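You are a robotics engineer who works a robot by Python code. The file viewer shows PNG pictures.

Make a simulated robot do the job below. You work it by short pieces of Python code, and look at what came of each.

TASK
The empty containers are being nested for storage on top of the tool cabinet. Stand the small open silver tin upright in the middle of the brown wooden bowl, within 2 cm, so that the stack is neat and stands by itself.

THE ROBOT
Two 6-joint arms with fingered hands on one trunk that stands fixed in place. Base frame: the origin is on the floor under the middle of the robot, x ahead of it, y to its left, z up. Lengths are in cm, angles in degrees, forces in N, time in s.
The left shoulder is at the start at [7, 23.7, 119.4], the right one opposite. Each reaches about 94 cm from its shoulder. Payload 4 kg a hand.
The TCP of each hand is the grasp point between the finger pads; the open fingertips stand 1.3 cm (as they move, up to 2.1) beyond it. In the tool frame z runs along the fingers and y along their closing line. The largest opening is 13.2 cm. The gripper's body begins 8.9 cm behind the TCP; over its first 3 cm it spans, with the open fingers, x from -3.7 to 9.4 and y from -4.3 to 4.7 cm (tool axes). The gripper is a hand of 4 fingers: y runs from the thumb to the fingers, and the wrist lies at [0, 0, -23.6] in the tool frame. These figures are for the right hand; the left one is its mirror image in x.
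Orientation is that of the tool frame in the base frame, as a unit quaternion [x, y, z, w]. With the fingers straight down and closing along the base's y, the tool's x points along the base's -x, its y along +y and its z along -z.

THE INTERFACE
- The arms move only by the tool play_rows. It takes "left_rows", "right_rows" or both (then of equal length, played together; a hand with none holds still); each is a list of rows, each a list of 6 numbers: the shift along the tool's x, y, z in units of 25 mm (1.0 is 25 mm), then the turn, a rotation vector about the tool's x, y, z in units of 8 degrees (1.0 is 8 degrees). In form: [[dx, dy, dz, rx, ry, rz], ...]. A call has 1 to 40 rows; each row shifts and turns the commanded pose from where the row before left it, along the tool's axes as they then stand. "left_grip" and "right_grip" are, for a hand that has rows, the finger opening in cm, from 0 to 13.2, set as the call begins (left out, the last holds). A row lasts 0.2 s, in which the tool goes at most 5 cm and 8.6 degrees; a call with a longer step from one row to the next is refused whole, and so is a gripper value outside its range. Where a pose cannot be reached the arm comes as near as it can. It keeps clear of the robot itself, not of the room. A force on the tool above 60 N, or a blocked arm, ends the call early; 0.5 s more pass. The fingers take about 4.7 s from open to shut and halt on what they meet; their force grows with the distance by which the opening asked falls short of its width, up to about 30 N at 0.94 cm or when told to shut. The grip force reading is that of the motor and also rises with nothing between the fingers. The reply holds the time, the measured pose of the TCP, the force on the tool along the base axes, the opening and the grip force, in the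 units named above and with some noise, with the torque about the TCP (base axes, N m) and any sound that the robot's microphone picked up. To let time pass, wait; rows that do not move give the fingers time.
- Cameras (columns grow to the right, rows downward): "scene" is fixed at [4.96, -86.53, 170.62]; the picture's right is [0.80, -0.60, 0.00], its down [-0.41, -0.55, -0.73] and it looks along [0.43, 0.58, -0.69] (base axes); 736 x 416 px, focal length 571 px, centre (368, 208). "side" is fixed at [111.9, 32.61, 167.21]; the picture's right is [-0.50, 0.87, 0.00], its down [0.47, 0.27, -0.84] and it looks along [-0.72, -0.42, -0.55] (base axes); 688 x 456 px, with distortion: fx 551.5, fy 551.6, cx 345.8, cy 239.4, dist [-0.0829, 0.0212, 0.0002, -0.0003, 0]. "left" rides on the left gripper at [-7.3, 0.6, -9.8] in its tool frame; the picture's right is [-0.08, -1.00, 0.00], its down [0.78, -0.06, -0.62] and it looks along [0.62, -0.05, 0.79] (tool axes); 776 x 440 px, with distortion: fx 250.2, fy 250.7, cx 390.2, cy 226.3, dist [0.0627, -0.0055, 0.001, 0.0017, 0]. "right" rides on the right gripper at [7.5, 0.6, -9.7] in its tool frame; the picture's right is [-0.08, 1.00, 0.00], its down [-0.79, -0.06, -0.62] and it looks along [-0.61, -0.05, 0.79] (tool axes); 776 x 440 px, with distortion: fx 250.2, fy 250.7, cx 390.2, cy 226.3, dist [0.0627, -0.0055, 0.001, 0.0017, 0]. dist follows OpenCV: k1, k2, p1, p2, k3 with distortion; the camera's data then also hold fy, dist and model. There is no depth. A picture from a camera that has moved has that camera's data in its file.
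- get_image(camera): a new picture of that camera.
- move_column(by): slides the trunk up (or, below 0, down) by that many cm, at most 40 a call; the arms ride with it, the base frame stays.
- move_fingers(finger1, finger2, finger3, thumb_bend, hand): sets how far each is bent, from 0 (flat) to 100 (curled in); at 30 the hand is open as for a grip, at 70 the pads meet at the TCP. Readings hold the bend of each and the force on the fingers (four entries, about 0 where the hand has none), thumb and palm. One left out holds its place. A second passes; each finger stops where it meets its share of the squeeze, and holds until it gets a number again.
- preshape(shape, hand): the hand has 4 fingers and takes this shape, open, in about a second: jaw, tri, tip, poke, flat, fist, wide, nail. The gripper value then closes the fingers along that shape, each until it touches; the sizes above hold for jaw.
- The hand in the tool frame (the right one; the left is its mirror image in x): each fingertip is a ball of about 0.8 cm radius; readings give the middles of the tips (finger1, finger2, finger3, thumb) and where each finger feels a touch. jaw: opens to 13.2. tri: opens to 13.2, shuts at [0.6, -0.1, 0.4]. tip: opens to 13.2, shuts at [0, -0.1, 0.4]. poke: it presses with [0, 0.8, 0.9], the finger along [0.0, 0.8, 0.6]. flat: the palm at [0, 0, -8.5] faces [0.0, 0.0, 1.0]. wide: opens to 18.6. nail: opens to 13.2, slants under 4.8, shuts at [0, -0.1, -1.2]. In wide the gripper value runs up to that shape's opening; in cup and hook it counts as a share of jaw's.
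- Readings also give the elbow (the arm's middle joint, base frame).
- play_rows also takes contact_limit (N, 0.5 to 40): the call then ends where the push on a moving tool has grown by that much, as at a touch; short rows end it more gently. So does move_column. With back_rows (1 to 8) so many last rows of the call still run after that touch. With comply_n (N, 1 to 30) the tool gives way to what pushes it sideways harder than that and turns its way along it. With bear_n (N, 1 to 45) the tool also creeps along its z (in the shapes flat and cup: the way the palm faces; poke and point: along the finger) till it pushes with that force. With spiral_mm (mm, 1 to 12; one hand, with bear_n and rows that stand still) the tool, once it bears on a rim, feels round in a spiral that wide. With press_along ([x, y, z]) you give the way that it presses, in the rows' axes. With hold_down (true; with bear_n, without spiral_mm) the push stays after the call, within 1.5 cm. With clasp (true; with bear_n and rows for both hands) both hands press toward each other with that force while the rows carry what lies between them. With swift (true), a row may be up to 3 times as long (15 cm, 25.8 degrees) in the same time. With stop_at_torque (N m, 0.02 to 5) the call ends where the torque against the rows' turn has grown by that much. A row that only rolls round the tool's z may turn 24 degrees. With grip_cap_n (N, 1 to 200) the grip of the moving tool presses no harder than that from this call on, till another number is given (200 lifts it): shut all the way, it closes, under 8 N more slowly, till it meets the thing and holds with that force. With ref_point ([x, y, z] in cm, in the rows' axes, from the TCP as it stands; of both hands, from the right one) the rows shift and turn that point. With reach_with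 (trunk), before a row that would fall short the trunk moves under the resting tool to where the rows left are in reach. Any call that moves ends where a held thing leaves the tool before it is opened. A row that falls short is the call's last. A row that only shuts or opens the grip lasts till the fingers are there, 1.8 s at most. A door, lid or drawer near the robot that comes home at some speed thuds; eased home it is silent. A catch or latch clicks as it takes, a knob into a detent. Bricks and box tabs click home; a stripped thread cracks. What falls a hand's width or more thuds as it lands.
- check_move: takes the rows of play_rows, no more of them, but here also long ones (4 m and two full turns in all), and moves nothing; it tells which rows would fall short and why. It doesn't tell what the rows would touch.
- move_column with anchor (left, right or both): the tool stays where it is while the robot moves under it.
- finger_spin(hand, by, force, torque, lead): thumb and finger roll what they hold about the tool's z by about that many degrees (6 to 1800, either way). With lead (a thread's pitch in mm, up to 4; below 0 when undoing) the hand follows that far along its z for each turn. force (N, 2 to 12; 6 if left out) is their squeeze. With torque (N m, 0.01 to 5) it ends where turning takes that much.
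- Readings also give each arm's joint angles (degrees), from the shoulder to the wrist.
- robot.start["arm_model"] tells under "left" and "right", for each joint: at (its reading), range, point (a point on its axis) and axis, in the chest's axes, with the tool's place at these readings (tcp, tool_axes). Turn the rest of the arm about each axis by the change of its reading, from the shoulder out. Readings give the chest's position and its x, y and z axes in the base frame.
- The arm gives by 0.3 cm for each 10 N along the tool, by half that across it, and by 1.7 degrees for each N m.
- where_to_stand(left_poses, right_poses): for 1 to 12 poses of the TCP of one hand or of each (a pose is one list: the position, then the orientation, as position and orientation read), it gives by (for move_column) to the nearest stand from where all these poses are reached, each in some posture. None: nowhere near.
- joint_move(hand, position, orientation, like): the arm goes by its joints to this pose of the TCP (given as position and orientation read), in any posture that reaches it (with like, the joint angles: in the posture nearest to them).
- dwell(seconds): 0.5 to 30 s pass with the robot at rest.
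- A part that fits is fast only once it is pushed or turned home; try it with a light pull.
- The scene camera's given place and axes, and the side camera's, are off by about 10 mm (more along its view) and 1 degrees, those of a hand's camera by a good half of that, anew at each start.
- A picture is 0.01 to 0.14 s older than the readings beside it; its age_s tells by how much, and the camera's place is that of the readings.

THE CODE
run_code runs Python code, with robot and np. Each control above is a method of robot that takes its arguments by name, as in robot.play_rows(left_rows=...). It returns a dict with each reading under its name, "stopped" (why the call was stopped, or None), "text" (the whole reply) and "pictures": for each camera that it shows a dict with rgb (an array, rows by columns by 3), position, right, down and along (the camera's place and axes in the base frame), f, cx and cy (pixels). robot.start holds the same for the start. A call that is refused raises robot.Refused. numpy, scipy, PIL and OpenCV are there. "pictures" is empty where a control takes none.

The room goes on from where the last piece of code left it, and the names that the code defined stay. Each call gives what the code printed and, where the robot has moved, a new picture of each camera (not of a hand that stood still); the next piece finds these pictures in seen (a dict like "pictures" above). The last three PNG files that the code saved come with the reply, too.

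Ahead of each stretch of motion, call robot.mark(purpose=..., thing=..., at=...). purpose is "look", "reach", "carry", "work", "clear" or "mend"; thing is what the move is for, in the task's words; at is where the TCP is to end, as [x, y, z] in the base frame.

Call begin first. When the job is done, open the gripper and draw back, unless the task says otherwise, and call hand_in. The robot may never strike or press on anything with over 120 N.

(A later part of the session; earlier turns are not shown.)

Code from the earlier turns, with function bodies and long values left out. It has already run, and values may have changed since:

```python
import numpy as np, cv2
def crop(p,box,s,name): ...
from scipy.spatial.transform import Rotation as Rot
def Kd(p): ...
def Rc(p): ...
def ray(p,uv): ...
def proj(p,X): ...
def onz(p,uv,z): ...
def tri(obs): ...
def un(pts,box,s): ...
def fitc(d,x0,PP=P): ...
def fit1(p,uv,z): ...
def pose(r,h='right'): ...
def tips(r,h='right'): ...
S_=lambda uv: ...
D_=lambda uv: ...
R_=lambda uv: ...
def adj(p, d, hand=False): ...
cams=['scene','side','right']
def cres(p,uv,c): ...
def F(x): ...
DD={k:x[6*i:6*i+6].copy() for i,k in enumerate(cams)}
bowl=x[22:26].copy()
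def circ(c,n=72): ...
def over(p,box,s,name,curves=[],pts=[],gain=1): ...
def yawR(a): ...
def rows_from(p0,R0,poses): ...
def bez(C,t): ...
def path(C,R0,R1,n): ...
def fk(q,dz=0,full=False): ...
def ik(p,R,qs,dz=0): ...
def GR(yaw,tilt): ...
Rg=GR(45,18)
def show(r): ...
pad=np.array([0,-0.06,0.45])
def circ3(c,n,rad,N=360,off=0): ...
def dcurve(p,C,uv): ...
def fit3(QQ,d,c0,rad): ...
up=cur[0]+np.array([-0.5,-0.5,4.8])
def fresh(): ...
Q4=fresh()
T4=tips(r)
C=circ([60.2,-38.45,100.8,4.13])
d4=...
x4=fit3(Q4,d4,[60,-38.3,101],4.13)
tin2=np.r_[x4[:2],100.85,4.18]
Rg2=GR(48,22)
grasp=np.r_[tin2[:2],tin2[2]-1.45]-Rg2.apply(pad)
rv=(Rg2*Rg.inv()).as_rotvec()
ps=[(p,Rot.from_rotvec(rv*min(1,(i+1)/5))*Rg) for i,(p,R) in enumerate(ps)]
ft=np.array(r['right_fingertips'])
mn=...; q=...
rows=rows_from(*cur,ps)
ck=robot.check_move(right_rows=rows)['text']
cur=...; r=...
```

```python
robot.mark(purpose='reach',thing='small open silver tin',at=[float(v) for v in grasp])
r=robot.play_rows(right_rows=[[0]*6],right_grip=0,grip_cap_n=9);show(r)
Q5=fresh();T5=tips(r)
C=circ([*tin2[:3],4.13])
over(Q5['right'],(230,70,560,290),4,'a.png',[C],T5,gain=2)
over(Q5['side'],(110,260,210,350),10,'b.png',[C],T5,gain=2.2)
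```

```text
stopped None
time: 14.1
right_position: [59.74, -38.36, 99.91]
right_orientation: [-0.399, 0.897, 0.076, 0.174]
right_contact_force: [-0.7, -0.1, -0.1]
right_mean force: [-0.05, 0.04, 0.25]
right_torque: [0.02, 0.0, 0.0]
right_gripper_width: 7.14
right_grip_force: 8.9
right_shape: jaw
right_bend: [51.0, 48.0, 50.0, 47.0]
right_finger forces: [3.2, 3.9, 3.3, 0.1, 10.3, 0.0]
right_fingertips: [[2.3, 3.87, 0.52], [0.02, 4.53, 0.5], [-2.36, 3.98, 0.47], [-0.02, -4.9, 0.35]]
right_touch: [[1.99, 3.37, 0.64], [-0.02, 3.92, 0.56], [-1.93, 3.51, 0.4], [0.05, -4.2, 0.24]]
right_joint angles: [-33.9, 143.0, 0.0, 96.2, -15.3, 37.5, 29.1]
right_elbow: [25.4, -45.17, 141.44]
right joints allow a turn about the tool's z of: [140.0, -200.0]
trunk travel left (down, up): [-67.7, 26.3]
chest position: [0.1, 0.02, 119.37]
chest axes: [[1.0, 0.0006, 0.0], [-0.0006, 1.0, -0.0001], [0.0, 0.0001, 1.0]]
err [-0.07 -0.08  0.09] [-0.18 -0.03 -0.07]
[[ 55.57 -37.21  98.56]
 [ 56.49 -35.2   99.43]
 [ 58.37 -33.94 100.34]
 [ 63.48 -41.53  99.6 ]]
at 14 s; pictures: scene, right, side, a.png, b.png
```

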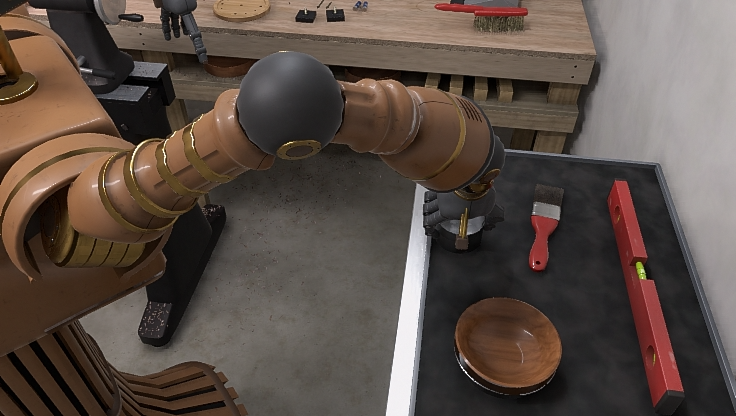

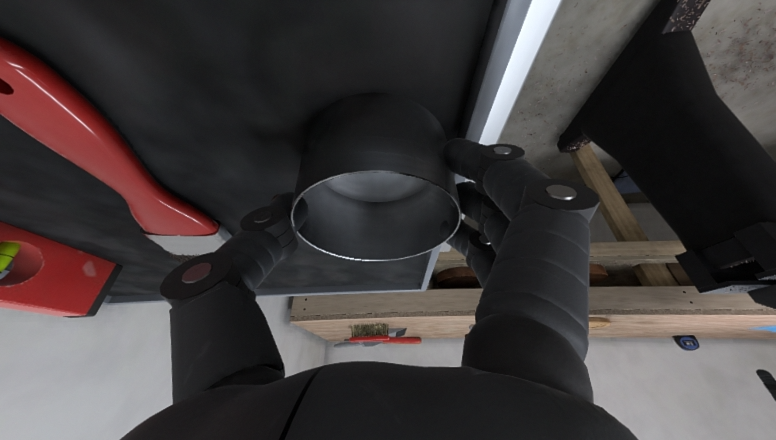

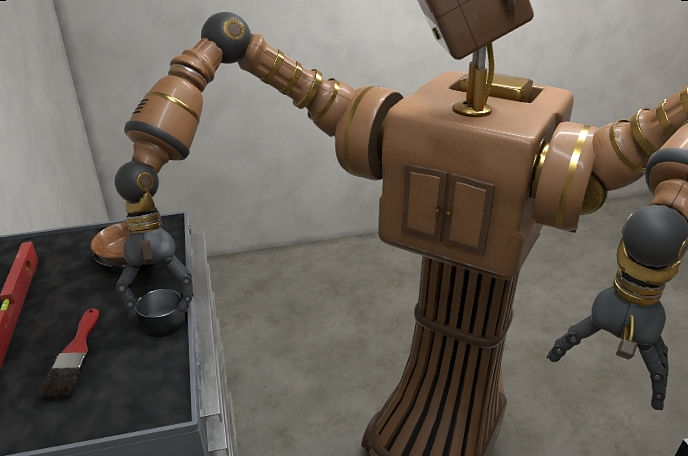

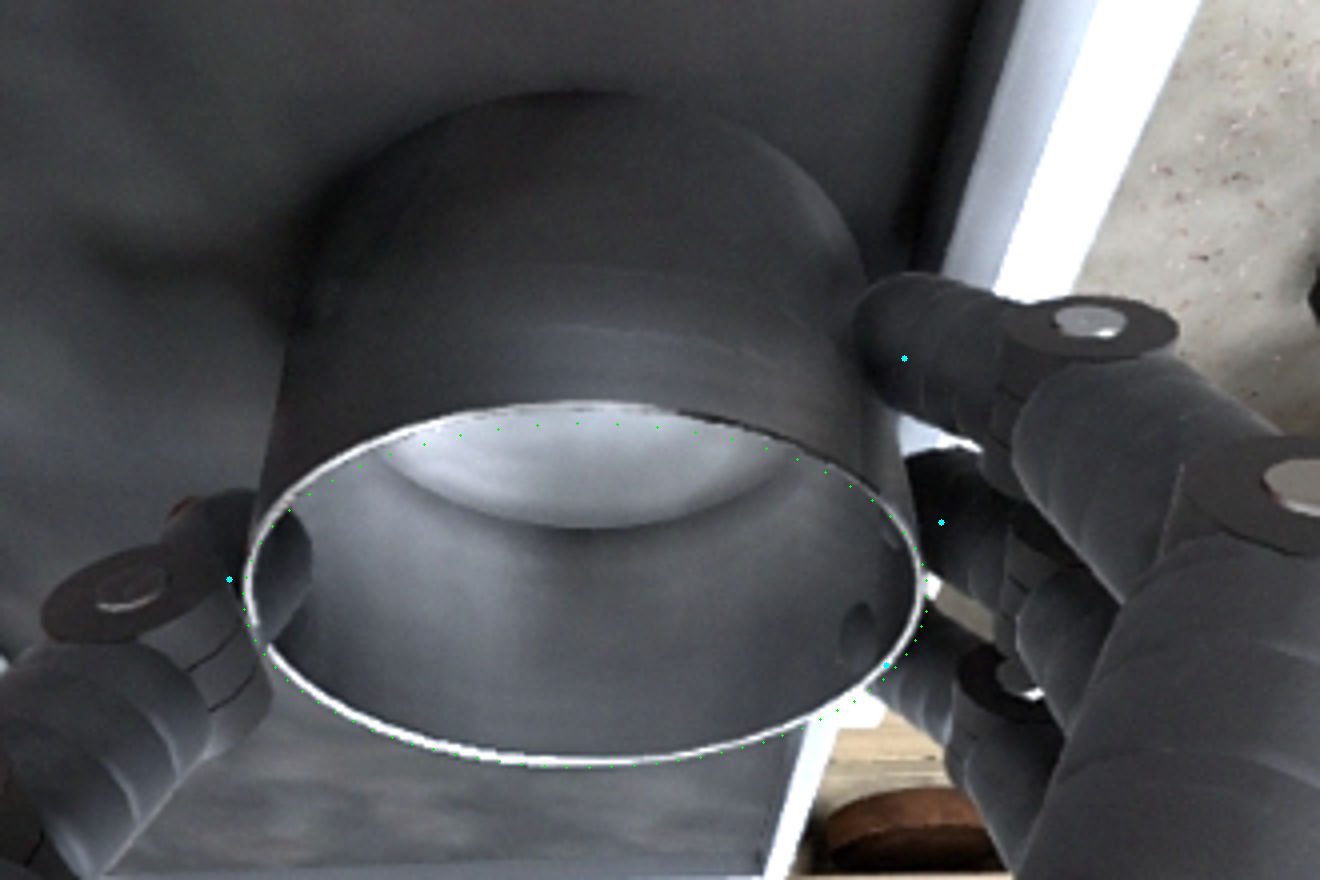

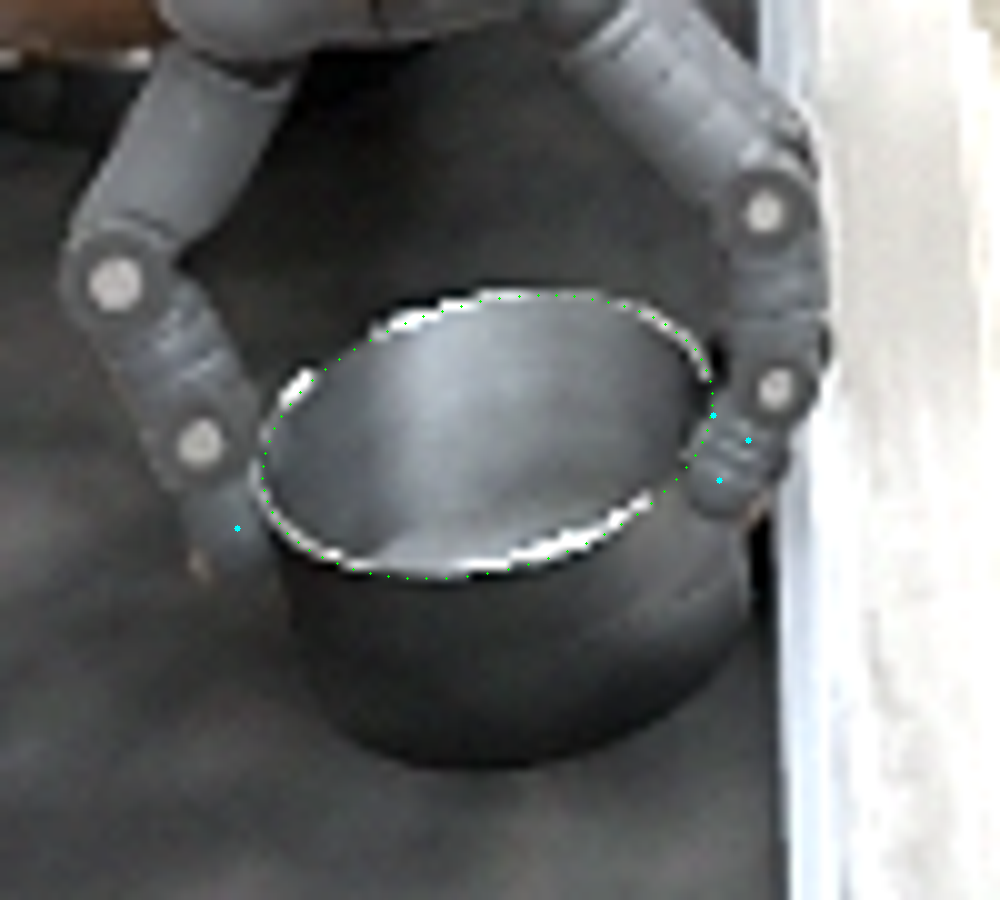

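```python
d5={'right':un([(248,590),(280,510),(360,450),(470,415),(580,404),(700,415),(800,447),(880,500),(920,580),(895,655),(820,715),(700,753),(570,763),(440,747),(330,703),(270,650)],(230,70),4),
'side':un([(256,480),(298,387),(405,322),(510,295),(640,312),(700,360),(635,508),(560,549),(470,572),(370,569),(300,543)],(110,260),10)}
x5=fit3(Q5,d5,[60,-38.3,101],4.13)
pg,Rr=pose(r);rim_t=Rr.inv().apply(x5[:3]-pg);print(rim_t)
Rp=GR(72,22)
def tcp_for(rimc,R): return np.array(rimc)-R.apply(rim_t)
over_b=tcp_for([*bowl[:2],107.2],Rp);place=tcp_for([*bowl[:2],103.3],Rp)
ps=path([cur[0],cur[0]+[0,0,9],cur[0]+[-1,-2,11],over_b+[0,0,4.5],over_b],Rg2,Rp,18)
q=np.array(r['right_joint angles']);mn=9
for p,R in ps:
    q,e=ik(p,R,q);c=p+R.apply(rim_t);cl=np.hypot(max(np.linalg.norm(c[:2]-bowl[:2])-11.8,0),max(c[2]-5.05-101.25,0));mn=min(mn,cl)
    print(p.round(1),q[1].round(1),round(cl,1))
rows=rows_from(*cur,ps);ck=robot.check_move(right_rows=rows+rows_from(over_b,Rp,[(place-[0,0,1],Rp)]))['text'];print(ck)
if 'every row is in reach' in ck and mn>0.8:
    robot.mark(purpose='carry',thing='small open silver tin',at=[float(v) for v in place])
    r=robot.play_rows(right_rows=rows);cur=(over_b.copy(),Rp);show(r)
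```

```text
centre [ 59.97 -38.21 100.73] lean deg [-0.7 -0.8] rms 0.58
[-0.55172981 -0.07279365 -0.6629869 ]
[ 59.8 -38.3 100.9] 143.3 13.9
[ 59.8 -38.4 102.2] 143.4 13.8
[ 59.7 -38.6 103.6] 143.3 13.6
[ 59.5 -38.9 104.9] 142.9 13.1
[ 59.1 -39.6 106.2] 142.0 12.4
[ 58.6 -40.6 107.3] 140.4 11.4
[ 57.8 -42.1 108.2] 138.2 10.0
[ 56.9 -43.9 108.9] 135.2 8.3
[ 55.7 -46.1 109.4] 131.6 6.4
[ 54.4 -48.6 109.6] 127.7 4.7
[ 53.  -51.2 109.7] 123.7 4.2
[ 51.7 -53.8 109.5] 120.1 4.0
[ 50.4 -56.1 109.2] 117.0 3.7
[ 49.4 -58.  108.7] 114.6 3.3
[ 48.6 -59.5 108.2] 113.0 2.7
[ 48.1 -60.4 107.5] 112.0 2.1
[ 47.9 -60.9 106.9] 111.5 1.5
[ 47.8 -61.  106.4] 111.4 0.9
every row is in reach
right fingertips at the last pose, as now bent (base frame): [[43.5, -61.7, 100.3], [43.6, -59.5, 101.1], [44.7, -57.6, 102.0], [52.5, -62.4, 101.2]]
stopped None
time: 18.0
right_position: [47.89, -61.09, 106.41]
right_orientation: [-0.576, 0.795, 0.112, 0.153]
right_contact_force: [1.0, 0.1, -0.8]
right_torque: [0.0, 0.01, -0.01]
right_gripper_width: 7.14
right_grip_force: 9.0
right_shape: jaw
right_bend: [51.0, 48.0, 51.0, 47.0]
right_finger forces: [3.1, 3.9, 3.4, 0.0, 10.4, 0.0]
right_fingertips: [[2.3, 3.87, 0.52], [0.02, 4.53, 0.5], [-2.36, 3.98, 0.47], [0.06, -4.95, 0.37]]
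right_touch: [[2.03, 3.46, 0.56], [0.0, 3.93, 0.51], [-2.05, 3.48, 0.32], [-0.06, -4.3, 0.23]]
right_joint angles: [-13.9, 111.5, 0.0, 72.5, -43.6, 82.8, -0.9]
right_elbow: [13.59, -57.13, 131.52]
right joints allow a turn about the tool's z of: [170.0, -170.0]
trunk travel left (down, up): [-67.7, 26.3]
chest position: [0.09, -0.06, 119.4]
chest axes: [[1.0, -0.0003, -0.0005], [0.0003, 1.0, 0.0], [0.0005, 0.0, 1.0]]
err [ 0.08 -0.07  0.03] [-0.1   0.14 -0.13]
[[ 43.61 -61.73 105.08]
 [ 43.64 -59.52 105.95]
 [ 44.84 -57.6  106.86]
 [ 52.62 -62.55 106.04]]
at 18 s; pictures: scene, right, side
```

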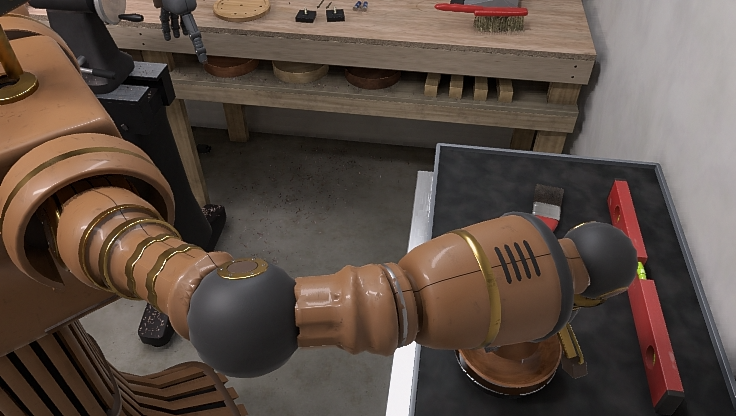

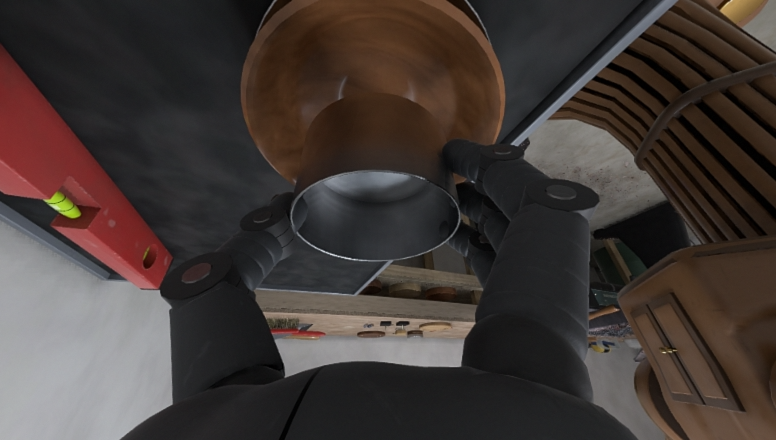

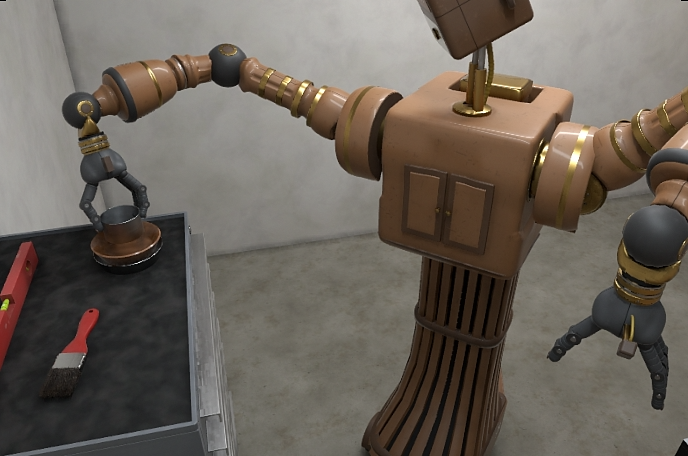

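```python
Q6=fresh();T6=tips(r);p,R=pose(r);c=p+R.apply(rim_t);print(c)
C=circ([*c,4.13])
over(Q6['right'],(220,0,550,280),4,'a.png',[C,circ(bowl)],T6,gain=1.8)
over(Q6['side'],(70,185,180,285),9,'b.png',[C,circ(bowl)],T6,gain=1.8)
over(Q6['scene'],(445,300,595,410),7,'c.png',[circ(bowl)],gain=1.6)
```

```text
[ 48.04311797 -60.8611236  107.23062587]
at 18 s; pictures: a.png, b.png, c.png
```

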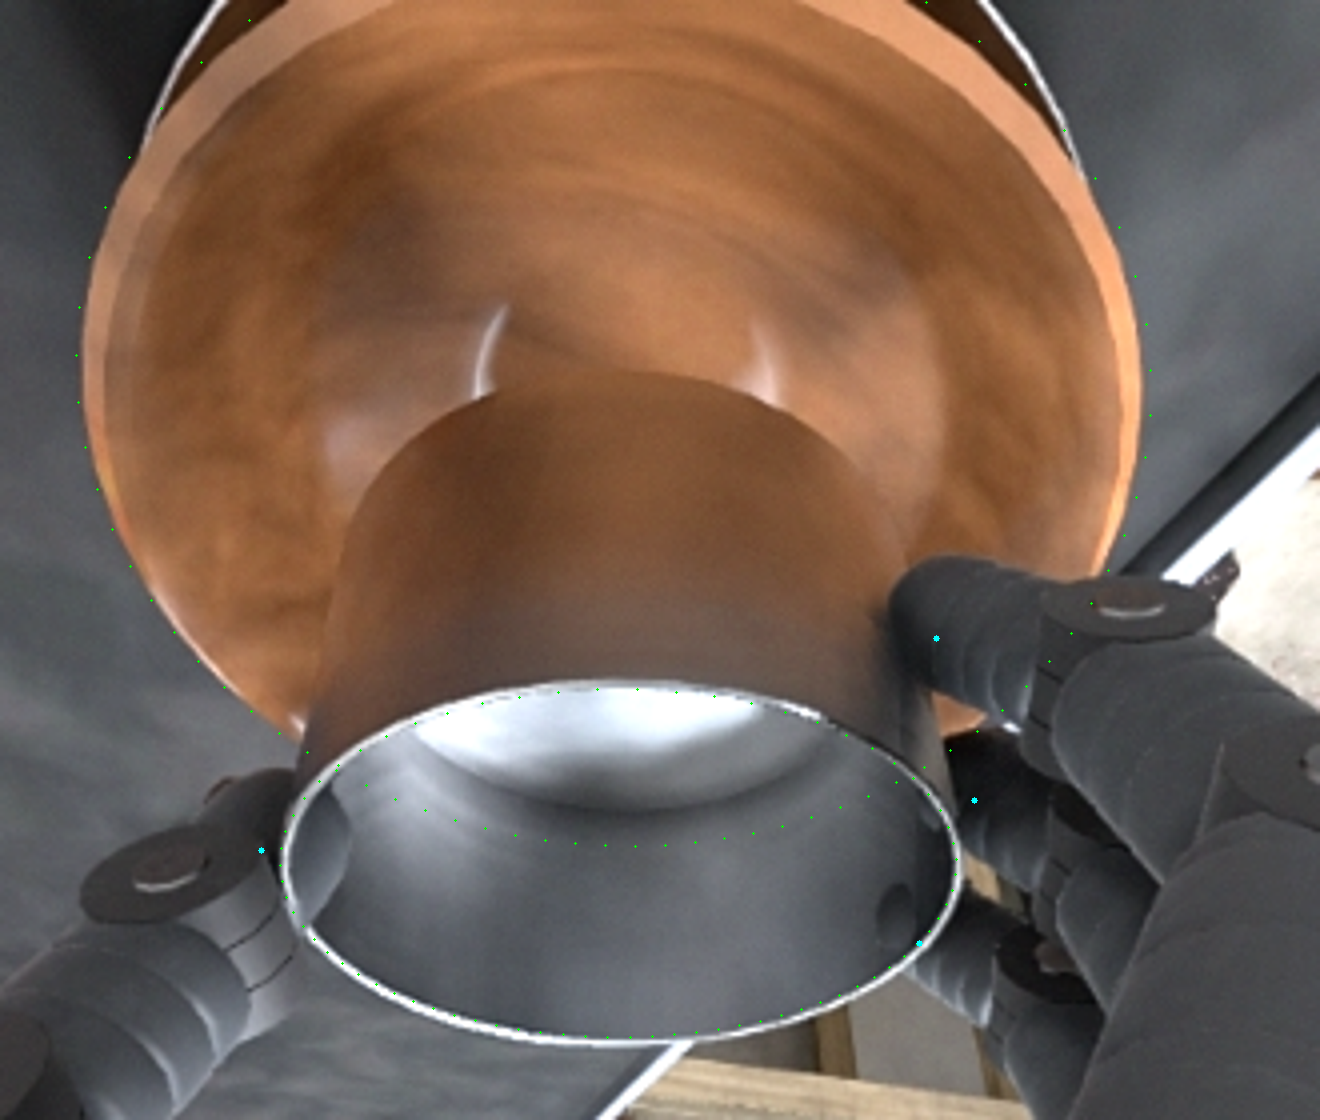

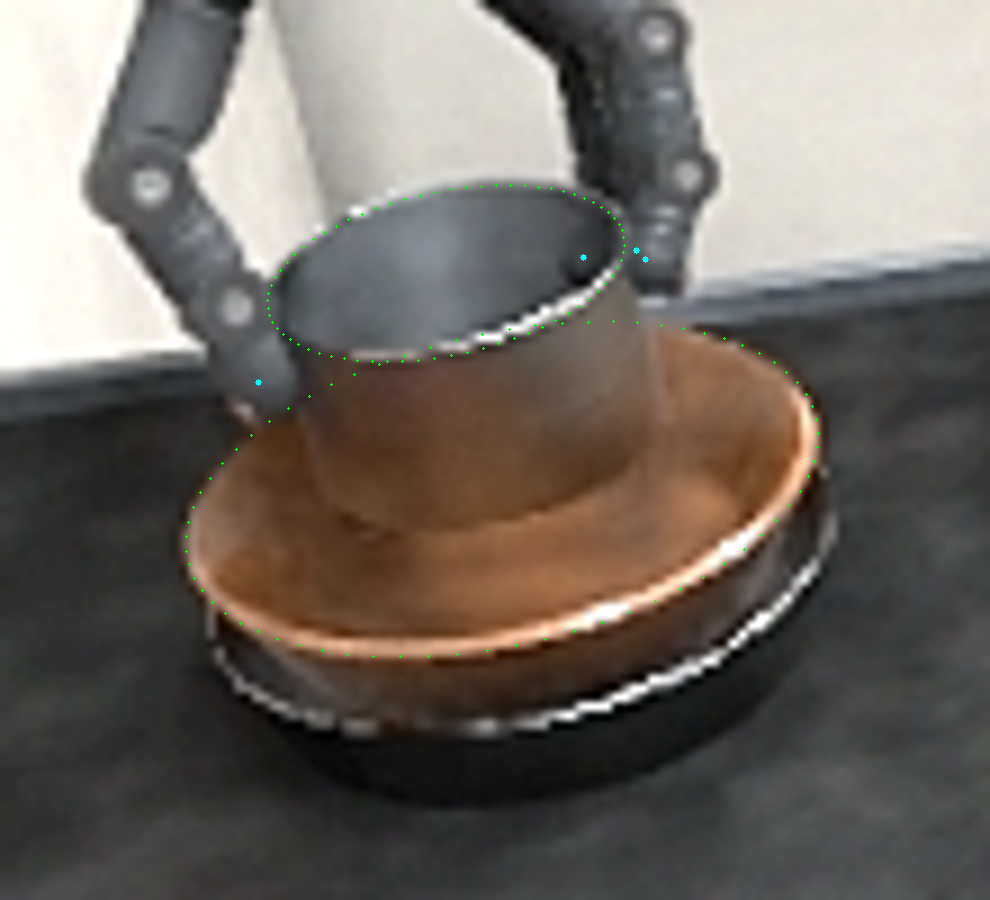

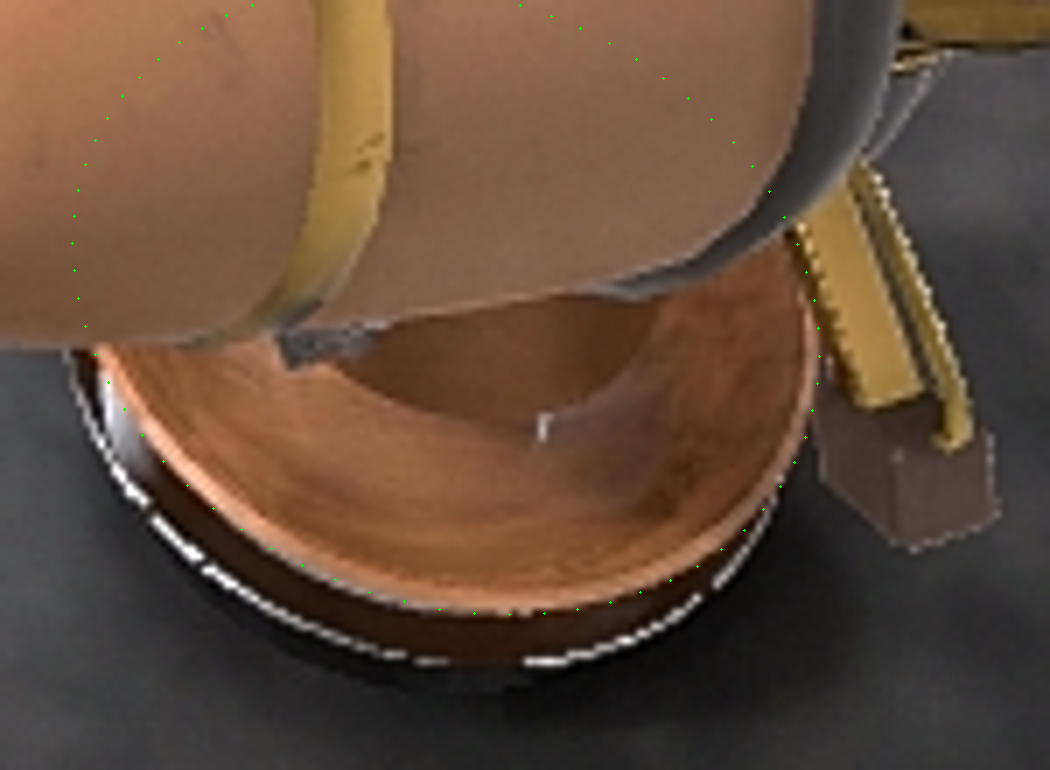

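```python
dz=np.cumsum([0.5]*5+[0.35,0.25]+[0.16]*14)
ps=[(cur[0]+[0,0.1*min(1,d/2),-d],Rp) for d in dz]
robot.mark(purpose='carry',thing='small open silver tin',at=[float(v) for v in place])
r=robot.play_rows(right_rows=rows_from(*cur,ps),contact_limit=2.5)
cur=(pose(r)[0],Rp);show(r)
Q7=fresh();T7=tips(r);p,R=pose(r);c=p+R.apply(rim_t);print(c)
C=circ([*c,4.13])
over(Q7['right'],(180,0,600,300),3,'a.png',[C,circ(bowl)],T7,gain=1.8)
over(Q7['side'],(70,185,180,285),9,'b.png',[C,circ(bowl)],T7,gain=1.8)
```

```text
stopped stopped in row 19 (right hand): the force on the tool changed by as much as was asked; the commanded pose now lies on the row's line, as far along as the tool got
time: 22.4
right_position: [47.82, -61.05, 101.87]
right_orientation: [-0.576, 0.796, 0.112, 0.152]
right_contact_force: [0.8, -0.5, 1.4]
right_torque: [0.0, 0.02, 0.01]
right_gripper_width: 7.13
right_grip_force: 9.0
right_shape: jaw
right_bend: [51.0, 48.0, 51.0, 47.0]
right_finger forces: [3.4, 3.9, 2.5, 0.0, 10.0, 0.1]
right_fingertips: [[2.3, 3.87, 0.52], [0.02, 4.53, 0.5], [-2.26, 3.98, 0.65], [0.06, -4.95, 0.37]]
right_touch: [[2.01, 3.36, 0.56], [-0.05, 3.91, 0.58], [-1.98, 3.45, 0.54], [0.01, -4.23, 0.26]]
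right_joint angles: [-16.6, 108.3, 0.0, 74.4, -45.9, 78.6, -1.2]
right_elbow: [12.96, -57.98, 129.15]
right joints allow a turn about the tool's z of: [170.0, -170.0]
trunk travel left (down, up): [-67.7, 26.3]
chest position: [0.07, -0.06, 119.4]
chest axes: [[1.0, 0.0003, -0.0003], [-0.0003, 1.0, -0.0001], [0.0003, 0.0001, 1.0]]
stopped in row 19 (right hand): the force on the tool changed by as much as was asked; the commanded pose now lies on the row's line, as far along as the tool got
err [0. 0. 0.] [-0.18  0.25 -0.18]
[[ 43.53 -61.69 100.55]
 [ 43.57 -59.48 101.41]
 [ 44.77 -57.59 102.12]
 [ 52.55 -62.52 101.49]]
[ 47.97488545 -60.82013814 102.69001851]
at 22 s; pictures: scene, right, side, a.png, b.png
```

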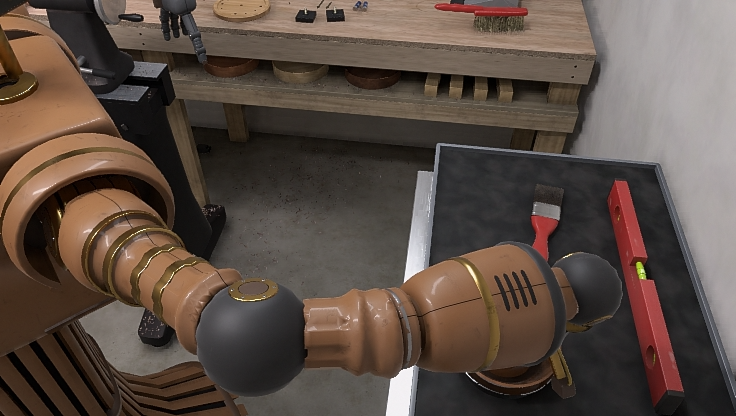

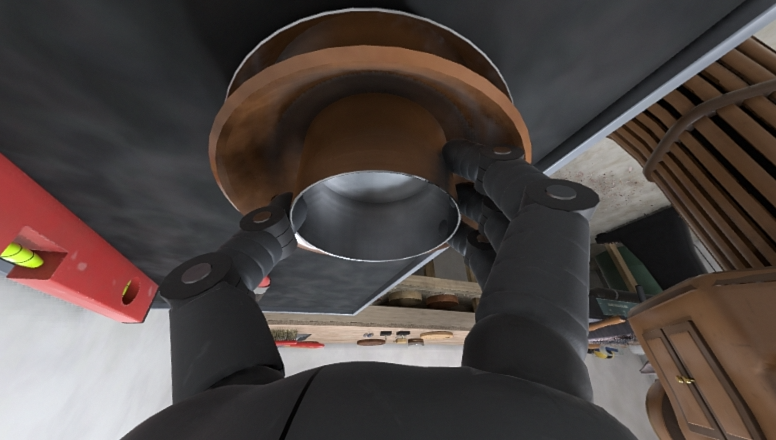

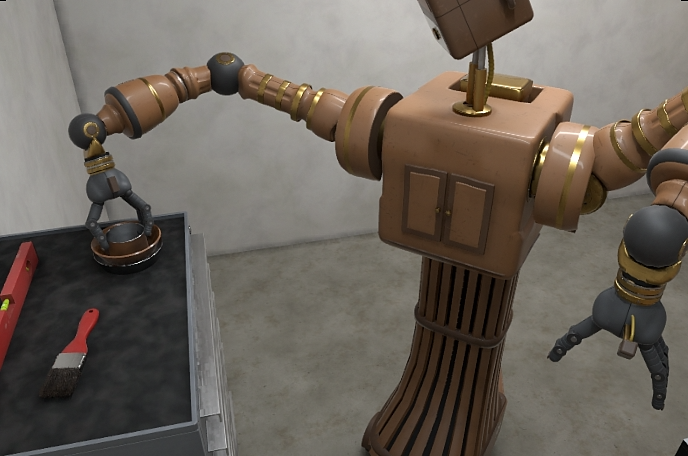

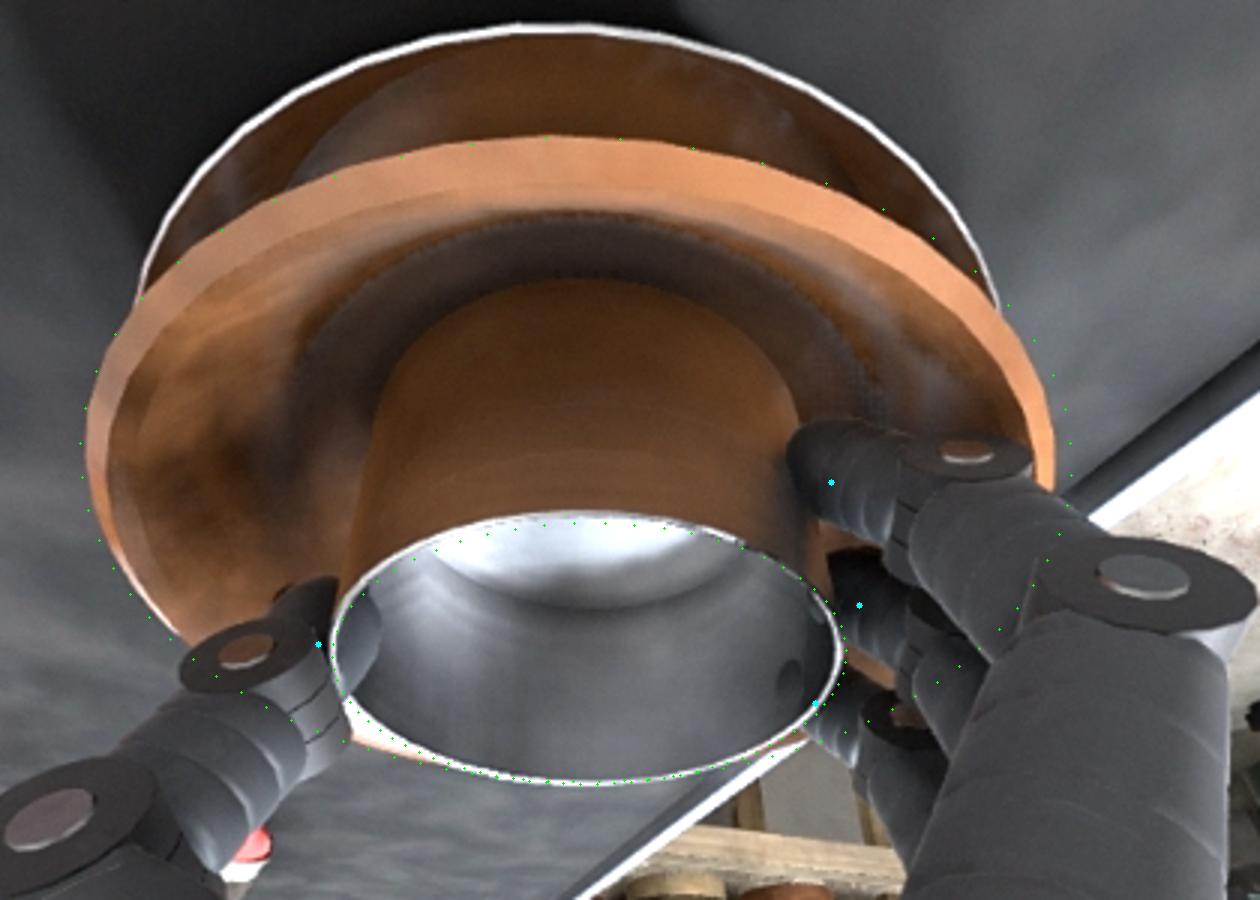

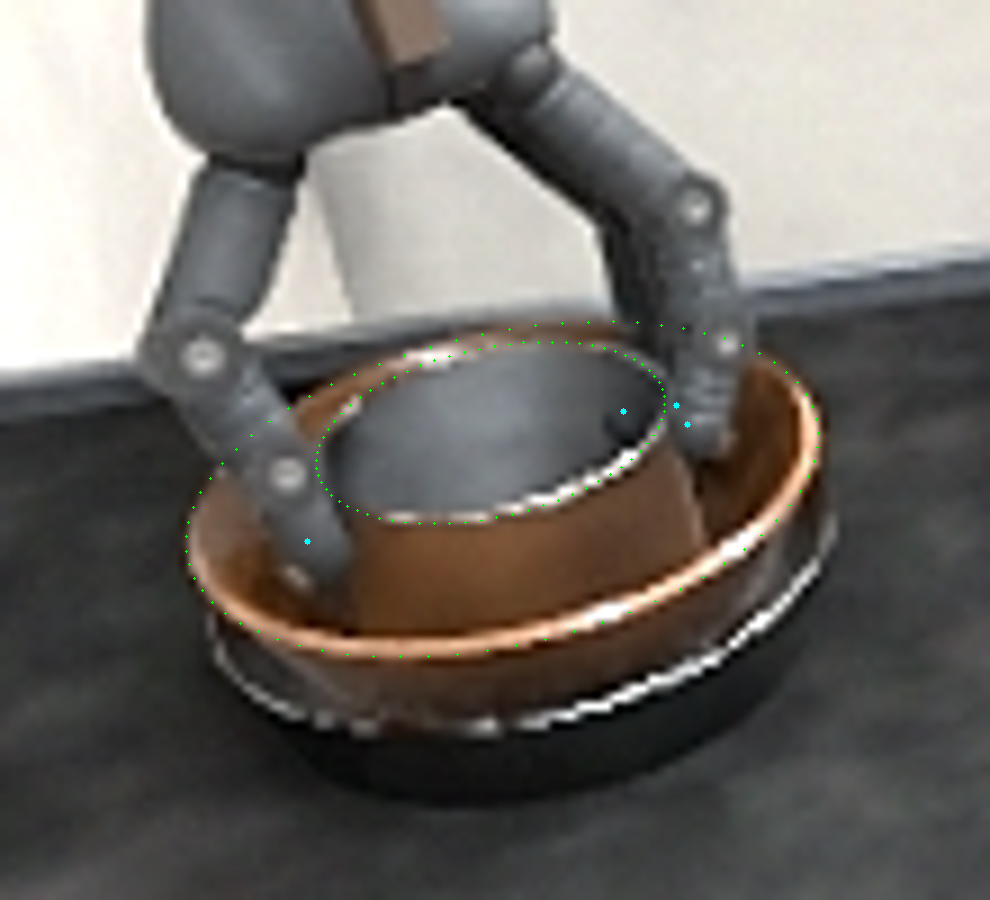

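```python
away=cur[0]+np.array([-5,2,14])
robot.mark(purpose='clear',thing='small open silver tin',at=[float(v) for v in away])
r=robot.move_fingers(finger1=46.5,finger2=43,finger3=45,thumb_bend=42,hand='right');show(r)
```

```text
stopped None
time: 23.9
right_position: [47.79, -60.88, 101.95]
right_orientation: [-0.575, 0.795, 0.113, 0.154]
right_contact_force: [-1.2, -0.4, 2.9]
right_mean force: [0.54, -0.04, 2.23]
right_torque: [-0.01, 0.1, 0.07]
right_gripper_width: 9.12
right_grip_force: 2.9
right_shape: fingers
right_bend: [46.0, 44.0, 45.0, 44.0]
right_finger forces: [3.1, 0.1, 0.0, 0.0, 2.5, 0.0]
right_fingertips: [[2.26, 4.86, 0.48], [0.01, 5.23, 0.48], [-2.3, 4.94, 0.62], [-0.03, -5.62, 0.42]]
right_touch: [[2.66, 6.08, -0.35], -, -, [-0.3, -6.27, 1.35]]
right_joint angles: [-16.7, 108.4, 0.0, 74.3, -45.5, 78.6, -1.5]
right_elbow: [13.29, -57.58, 129.61]
trunk travel left (down, up): [-67.7, 26.3]
chest position: [-0.04, 0.02, 119.42]
chest axes: [[1.0, -0.0015, -0.0001], [0.0015, 1.0, -0.0002], [0.0001, 0.0002, 1.0]]
err [-0.03  0.17  0.08] [ 0.08  0.13 -0.22]
[[ 42.57 -61.18 100.67]
 [ 42.87 -59.08 101.51]
 [ 43.84 -57.09 102.25]
 [ 53.19 -62.46 101.56]]
at 24 s; pictures: scene, right, side
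```

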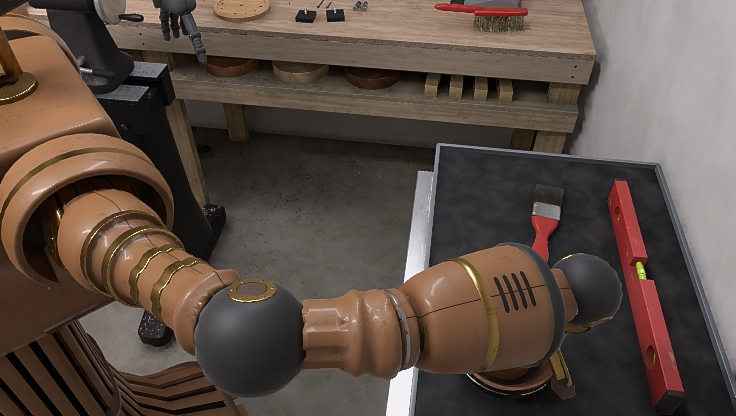

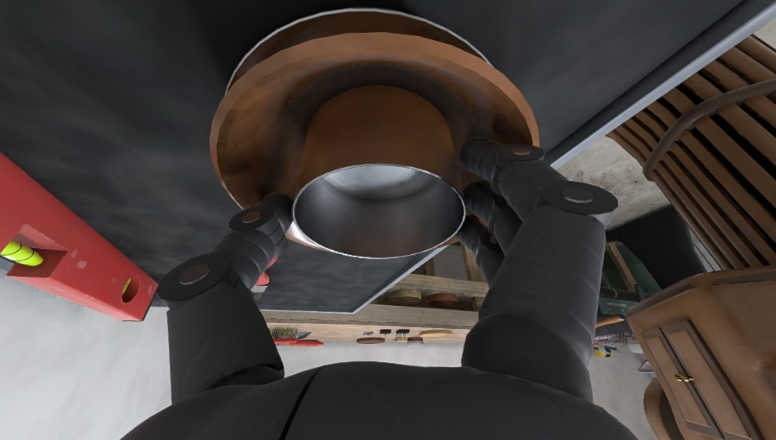

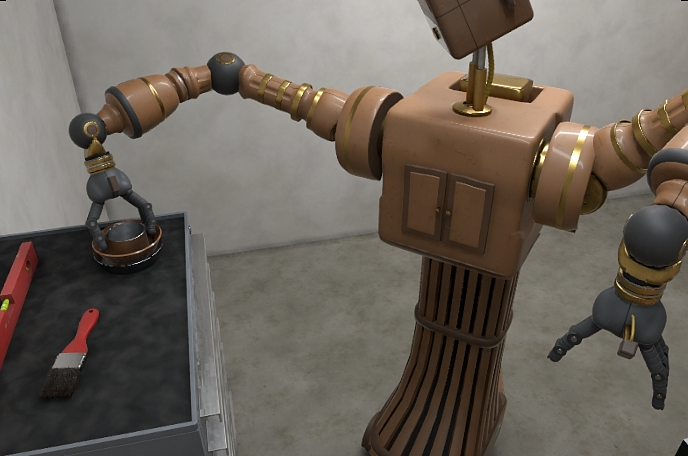

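```python
robot.mark(purpose='clear',thing='small open silver tin',at=[float(v) for v in away])
r=robot.move_fingers(finger1=48.3,thumb_bend=44.3,hand='right');show(r)
Q8=fresh();T8=tips(r)
over(Q8['right'],(180,0,600,300),3,'a.png',[C,circ(bowl)],T8,gain=1.8)
over(Q8['side'],(70,185,180,285),9,'b.png',[C,circ(bowl)],T8,gain=1.8)
```

```text
stopped None
time: 25.0
right_position: [47.73, -60.94, 101.85]
right_orientation: [-0.575, 0.795, 0.112, 0.155]
right_contact_force: [-0.2, 0.1, 0.5]
right_mean force: [-0.07, -0.46, 0.29]
right_torque: [0.02, -0.01, -0.01]
right_gripper_width: 8.42
right_grip_force: 0.0
right_shape: fingers
right_bend: [48.0, 44.0, 45.0, 45.0]
right_finger forces: [0.0, 0.0, 0.1, 0.0, 0.0, 0.0]
right_fingertips: [[2.28, 4.42, 0.53], [0.01, 5.23, 0.48], [-2.3, 4.94, 0.62], [0.03, -5.2, 0.34]]
right_joint angles: [-16.3, 108.0, 0.0, 74.3, -45.9, 78.7, -1.5]
right_elbow: [13.17, -57.76, 129.28]
trunk travel left (down, up): [-67.7, 26.3]
chest position: [0.2, 0.15, 119.39]
chest axes: [[1.0, 0.0, -0.0003], [0.0, 1.0, 0.0001], [0.0003, -0.0001, 1.0]]
err [-0.09  0.11 -0.02] [ 0.05 -0.03 -0.25]
[[ 42.93 -61.37 100.5 ]
 [ 42.82 -59.14 101.4 ]
 [ 43.78 -57.15 102.14]
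 [ 52.7  -62.47 101.52]]
at 25 s; pictures: scene, right, side, a.png, b.png
```

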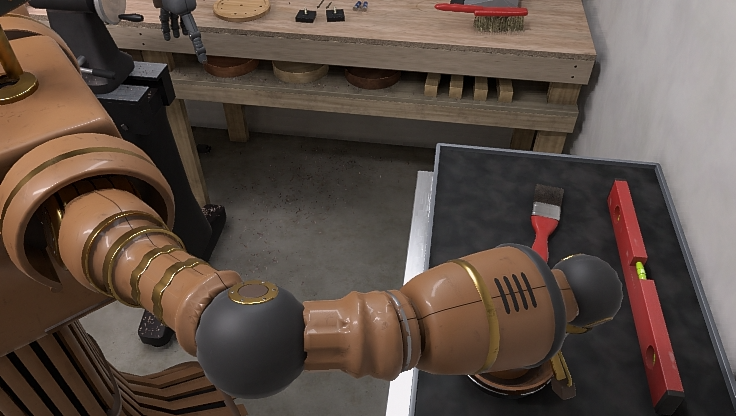

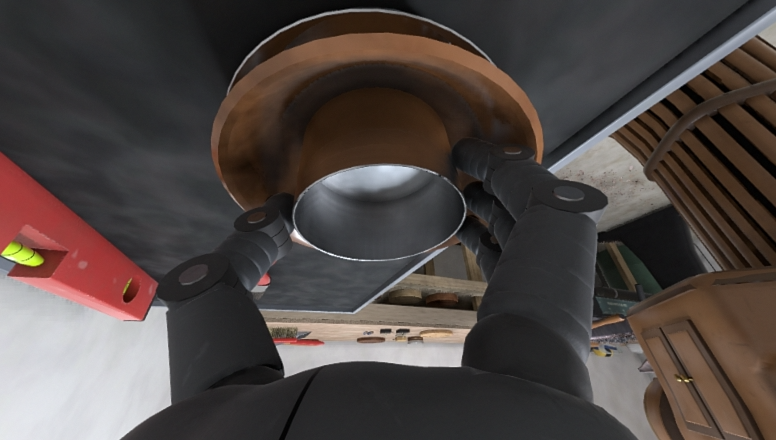

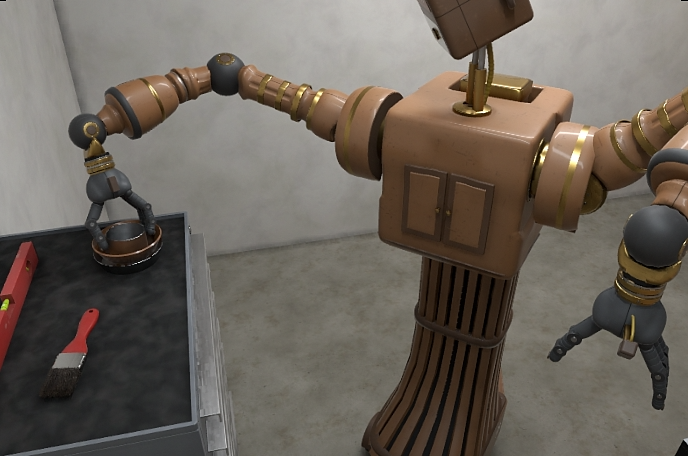

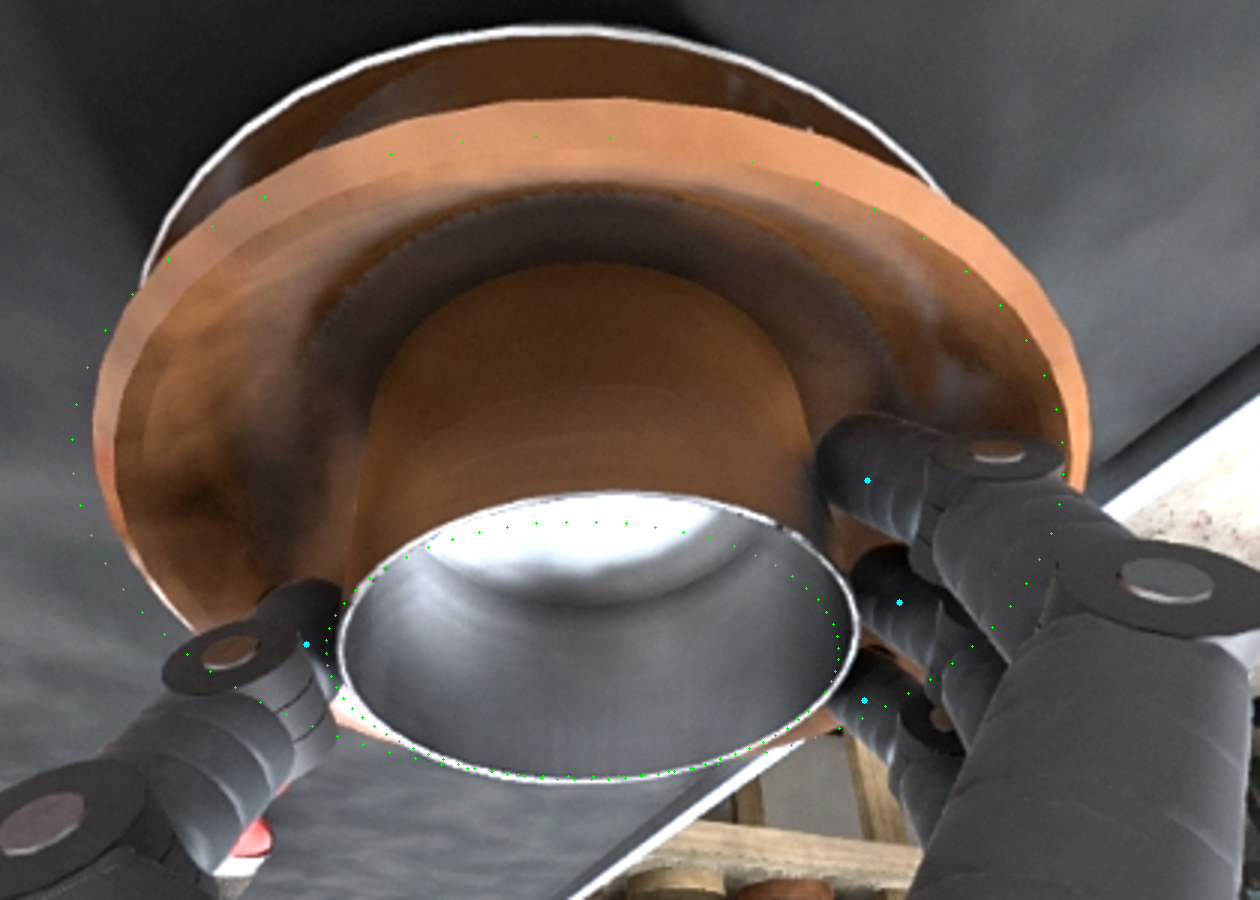

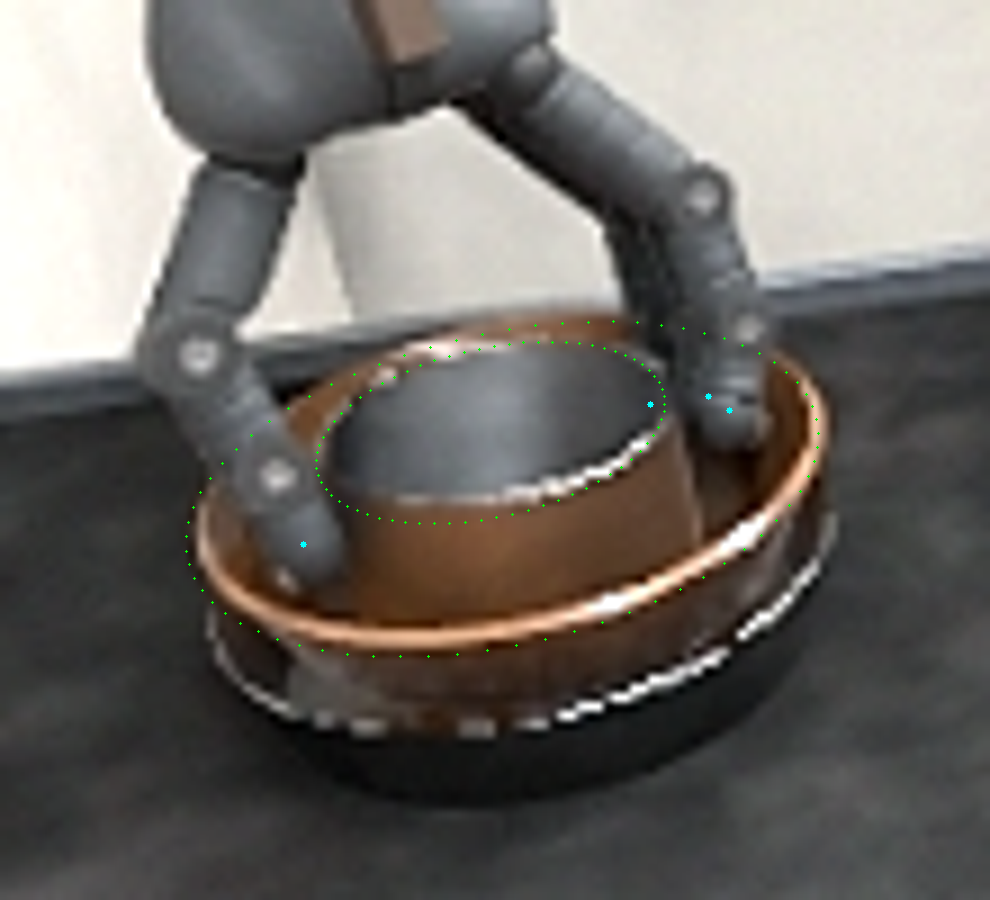

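```python
pc=np.array([47.8,-60.93,101.87]);lift=pc+[0,0,4.2];away=np.array([46.,-46.,118.]);Ra=GR(55,10)
psA=[(pc+[0,0,d],Rp) for d in np.cumsum([0.35,0.6,0.85,1.1,1.3])]
psB=path([lift,lift+[0,1,9],away],Rp,Ra,10)
q=np.array(r['right_joint angles'])
for p,R in psA+psB:
    q,e=ik(p,R,q);print(p.round(1),q.round(0),round(e,2))
ck=robot.check_move(right_rows=rows_from(pc,Rp,psA+psB))['text'];print(ck)
if 'every row is in reach' in ck:
    robot.mark(purpose='clear',thing='small open silver tin',at=[float(v) for v in away])
    r=robot.play_rows(right_rows=rows_from(pc,Rp,psA));cur=(lift,Rp)
    print(r['stopped'],r['right_finger forces'],r['right_contact_force'])
    if r['stopped'] is None and max(r['right_finger forces'])<0.4:
        r=robot.play_rows(right_rows=rows_from(lift,Rp,psB),right_grip=13.2);cur=(away,Ra)
    show(r)
```

```text
[ 47.8 -60.9 102.2] [-17. 109.   0.  74. -45.  79.  -2.] 0.0
[ 47.8 -60.9 102.8] [-16. 109.   0.  74. -45.  79.  -2.] 0.0
[ 47.8 -60.9 103.7] [-16. 109.   0.  74. -45.  80.  -1.] 0.0
[ 47.8 -60.9 104.8] [-15. 110.   0.  73. -44.  81.  -1.] 0.0
[ 47.8 -60.9 106.1] [-14. 111.   0.  73. -44.  82.  -1.] 0.0
[ 47.8 -60.7 107.2] [-13. 112.   0.  73. -45.  83.   1.] 0.0
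[ 47.8 -60.3 108.7] [-11. 112.   0.  75. -46.  84.   4.] 0.0
[ 47.7 -59.6 110.3] [ -8. 113.   0.  77. -47.  84.   9.] 0.0
[ 47.5 -58.4 112. ] [ -6. 114.   0.  79. -48.  85.  14.] 0.0
[ 47.3 -56.7 113.6] [ -3. 116.   0.  83. -49.  85.  19.] 0.0
[ 47.1 -54.6 114.9] [ -1. 118.   0.  87. -49.  85.  25.] 0.0
[ 46.8 -52.3 116.1] [  0. 120.   0.  91. -48.  84.  31.] 0.0
[ 46.5 -49.9 117. ] [  1. 123.   0.  94. -47.  82.  35.] 0.0
[ 46.2 -47.7 117.6] [  2. 126.   0.  98. -46.  80.  39.] 0.0
[ 46. -46. 118.] [  2. 129.   0. 100. -44.  79.  42.] 0.0
every row is in reach
right fingertips at the last pose, as now bent (base frame): [[41.1, -45.3, 117.1], [41.9, -43.0, 117.5], [43.3, -41.3, 117.8], [50.3, -49.0, 117.6]]
None [0.1, 0.0, 0.0, 0.0, 0.0, 0.0] [0.0, -0.2, 0.7]
stopped None
time: 28.9
right_position: [46.05, -45.99, 117.98]
right_orientation: [-0.458, 0.885, 0.041, 0.076]
right_contact_force: [-0.5, -0.7, 0.2]
right_torque: [0.0, 0.01, -0.01]
right_gripper_width: 13.14
right_grip_force: 0.1
right_shape: jaw
right_bend: [30.0, 30.0, 30.0, 30.0]
right_finger forces: [0.0, 0.0, 0.0, 0.0, 0.1, 0.0]
right_fingertips: [[2.32, 7.34, 0.5], [-0.01, 7.31, 0.53], [-2.37, 7.32, 0.5], [0.03, -7.55, 0.3]]
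right_joint angles: [1.9, 128.8, 0.0, 100.1, -44.0, 79.0, 42.0]
right_elbow: [9.28, -51.55, 142.13]
right joints allow a turn about the tool's z of: [130.0, -210.0]
trunk travel left (down, up): [-67.7, 26.3]
chest position: [0.03, 0.03, 119.53]
chest axes: [[1.0, -0.0012, -0.0013], [0.0012, 1.0, -0.0004], [0.0013, 0.0004, 1.0]]
err [ 0.05  0.01 -0.02] [ 0.02  0.19 -0.26]
[[ 38.78 -43.55 117.11]
 [ 40.14 -41.69 117.48]
 [ 41.47 -39.79 117.92]
 [ 52.23 -50.33 117.66]]
at 29 s; pictures: scene, right, side
```

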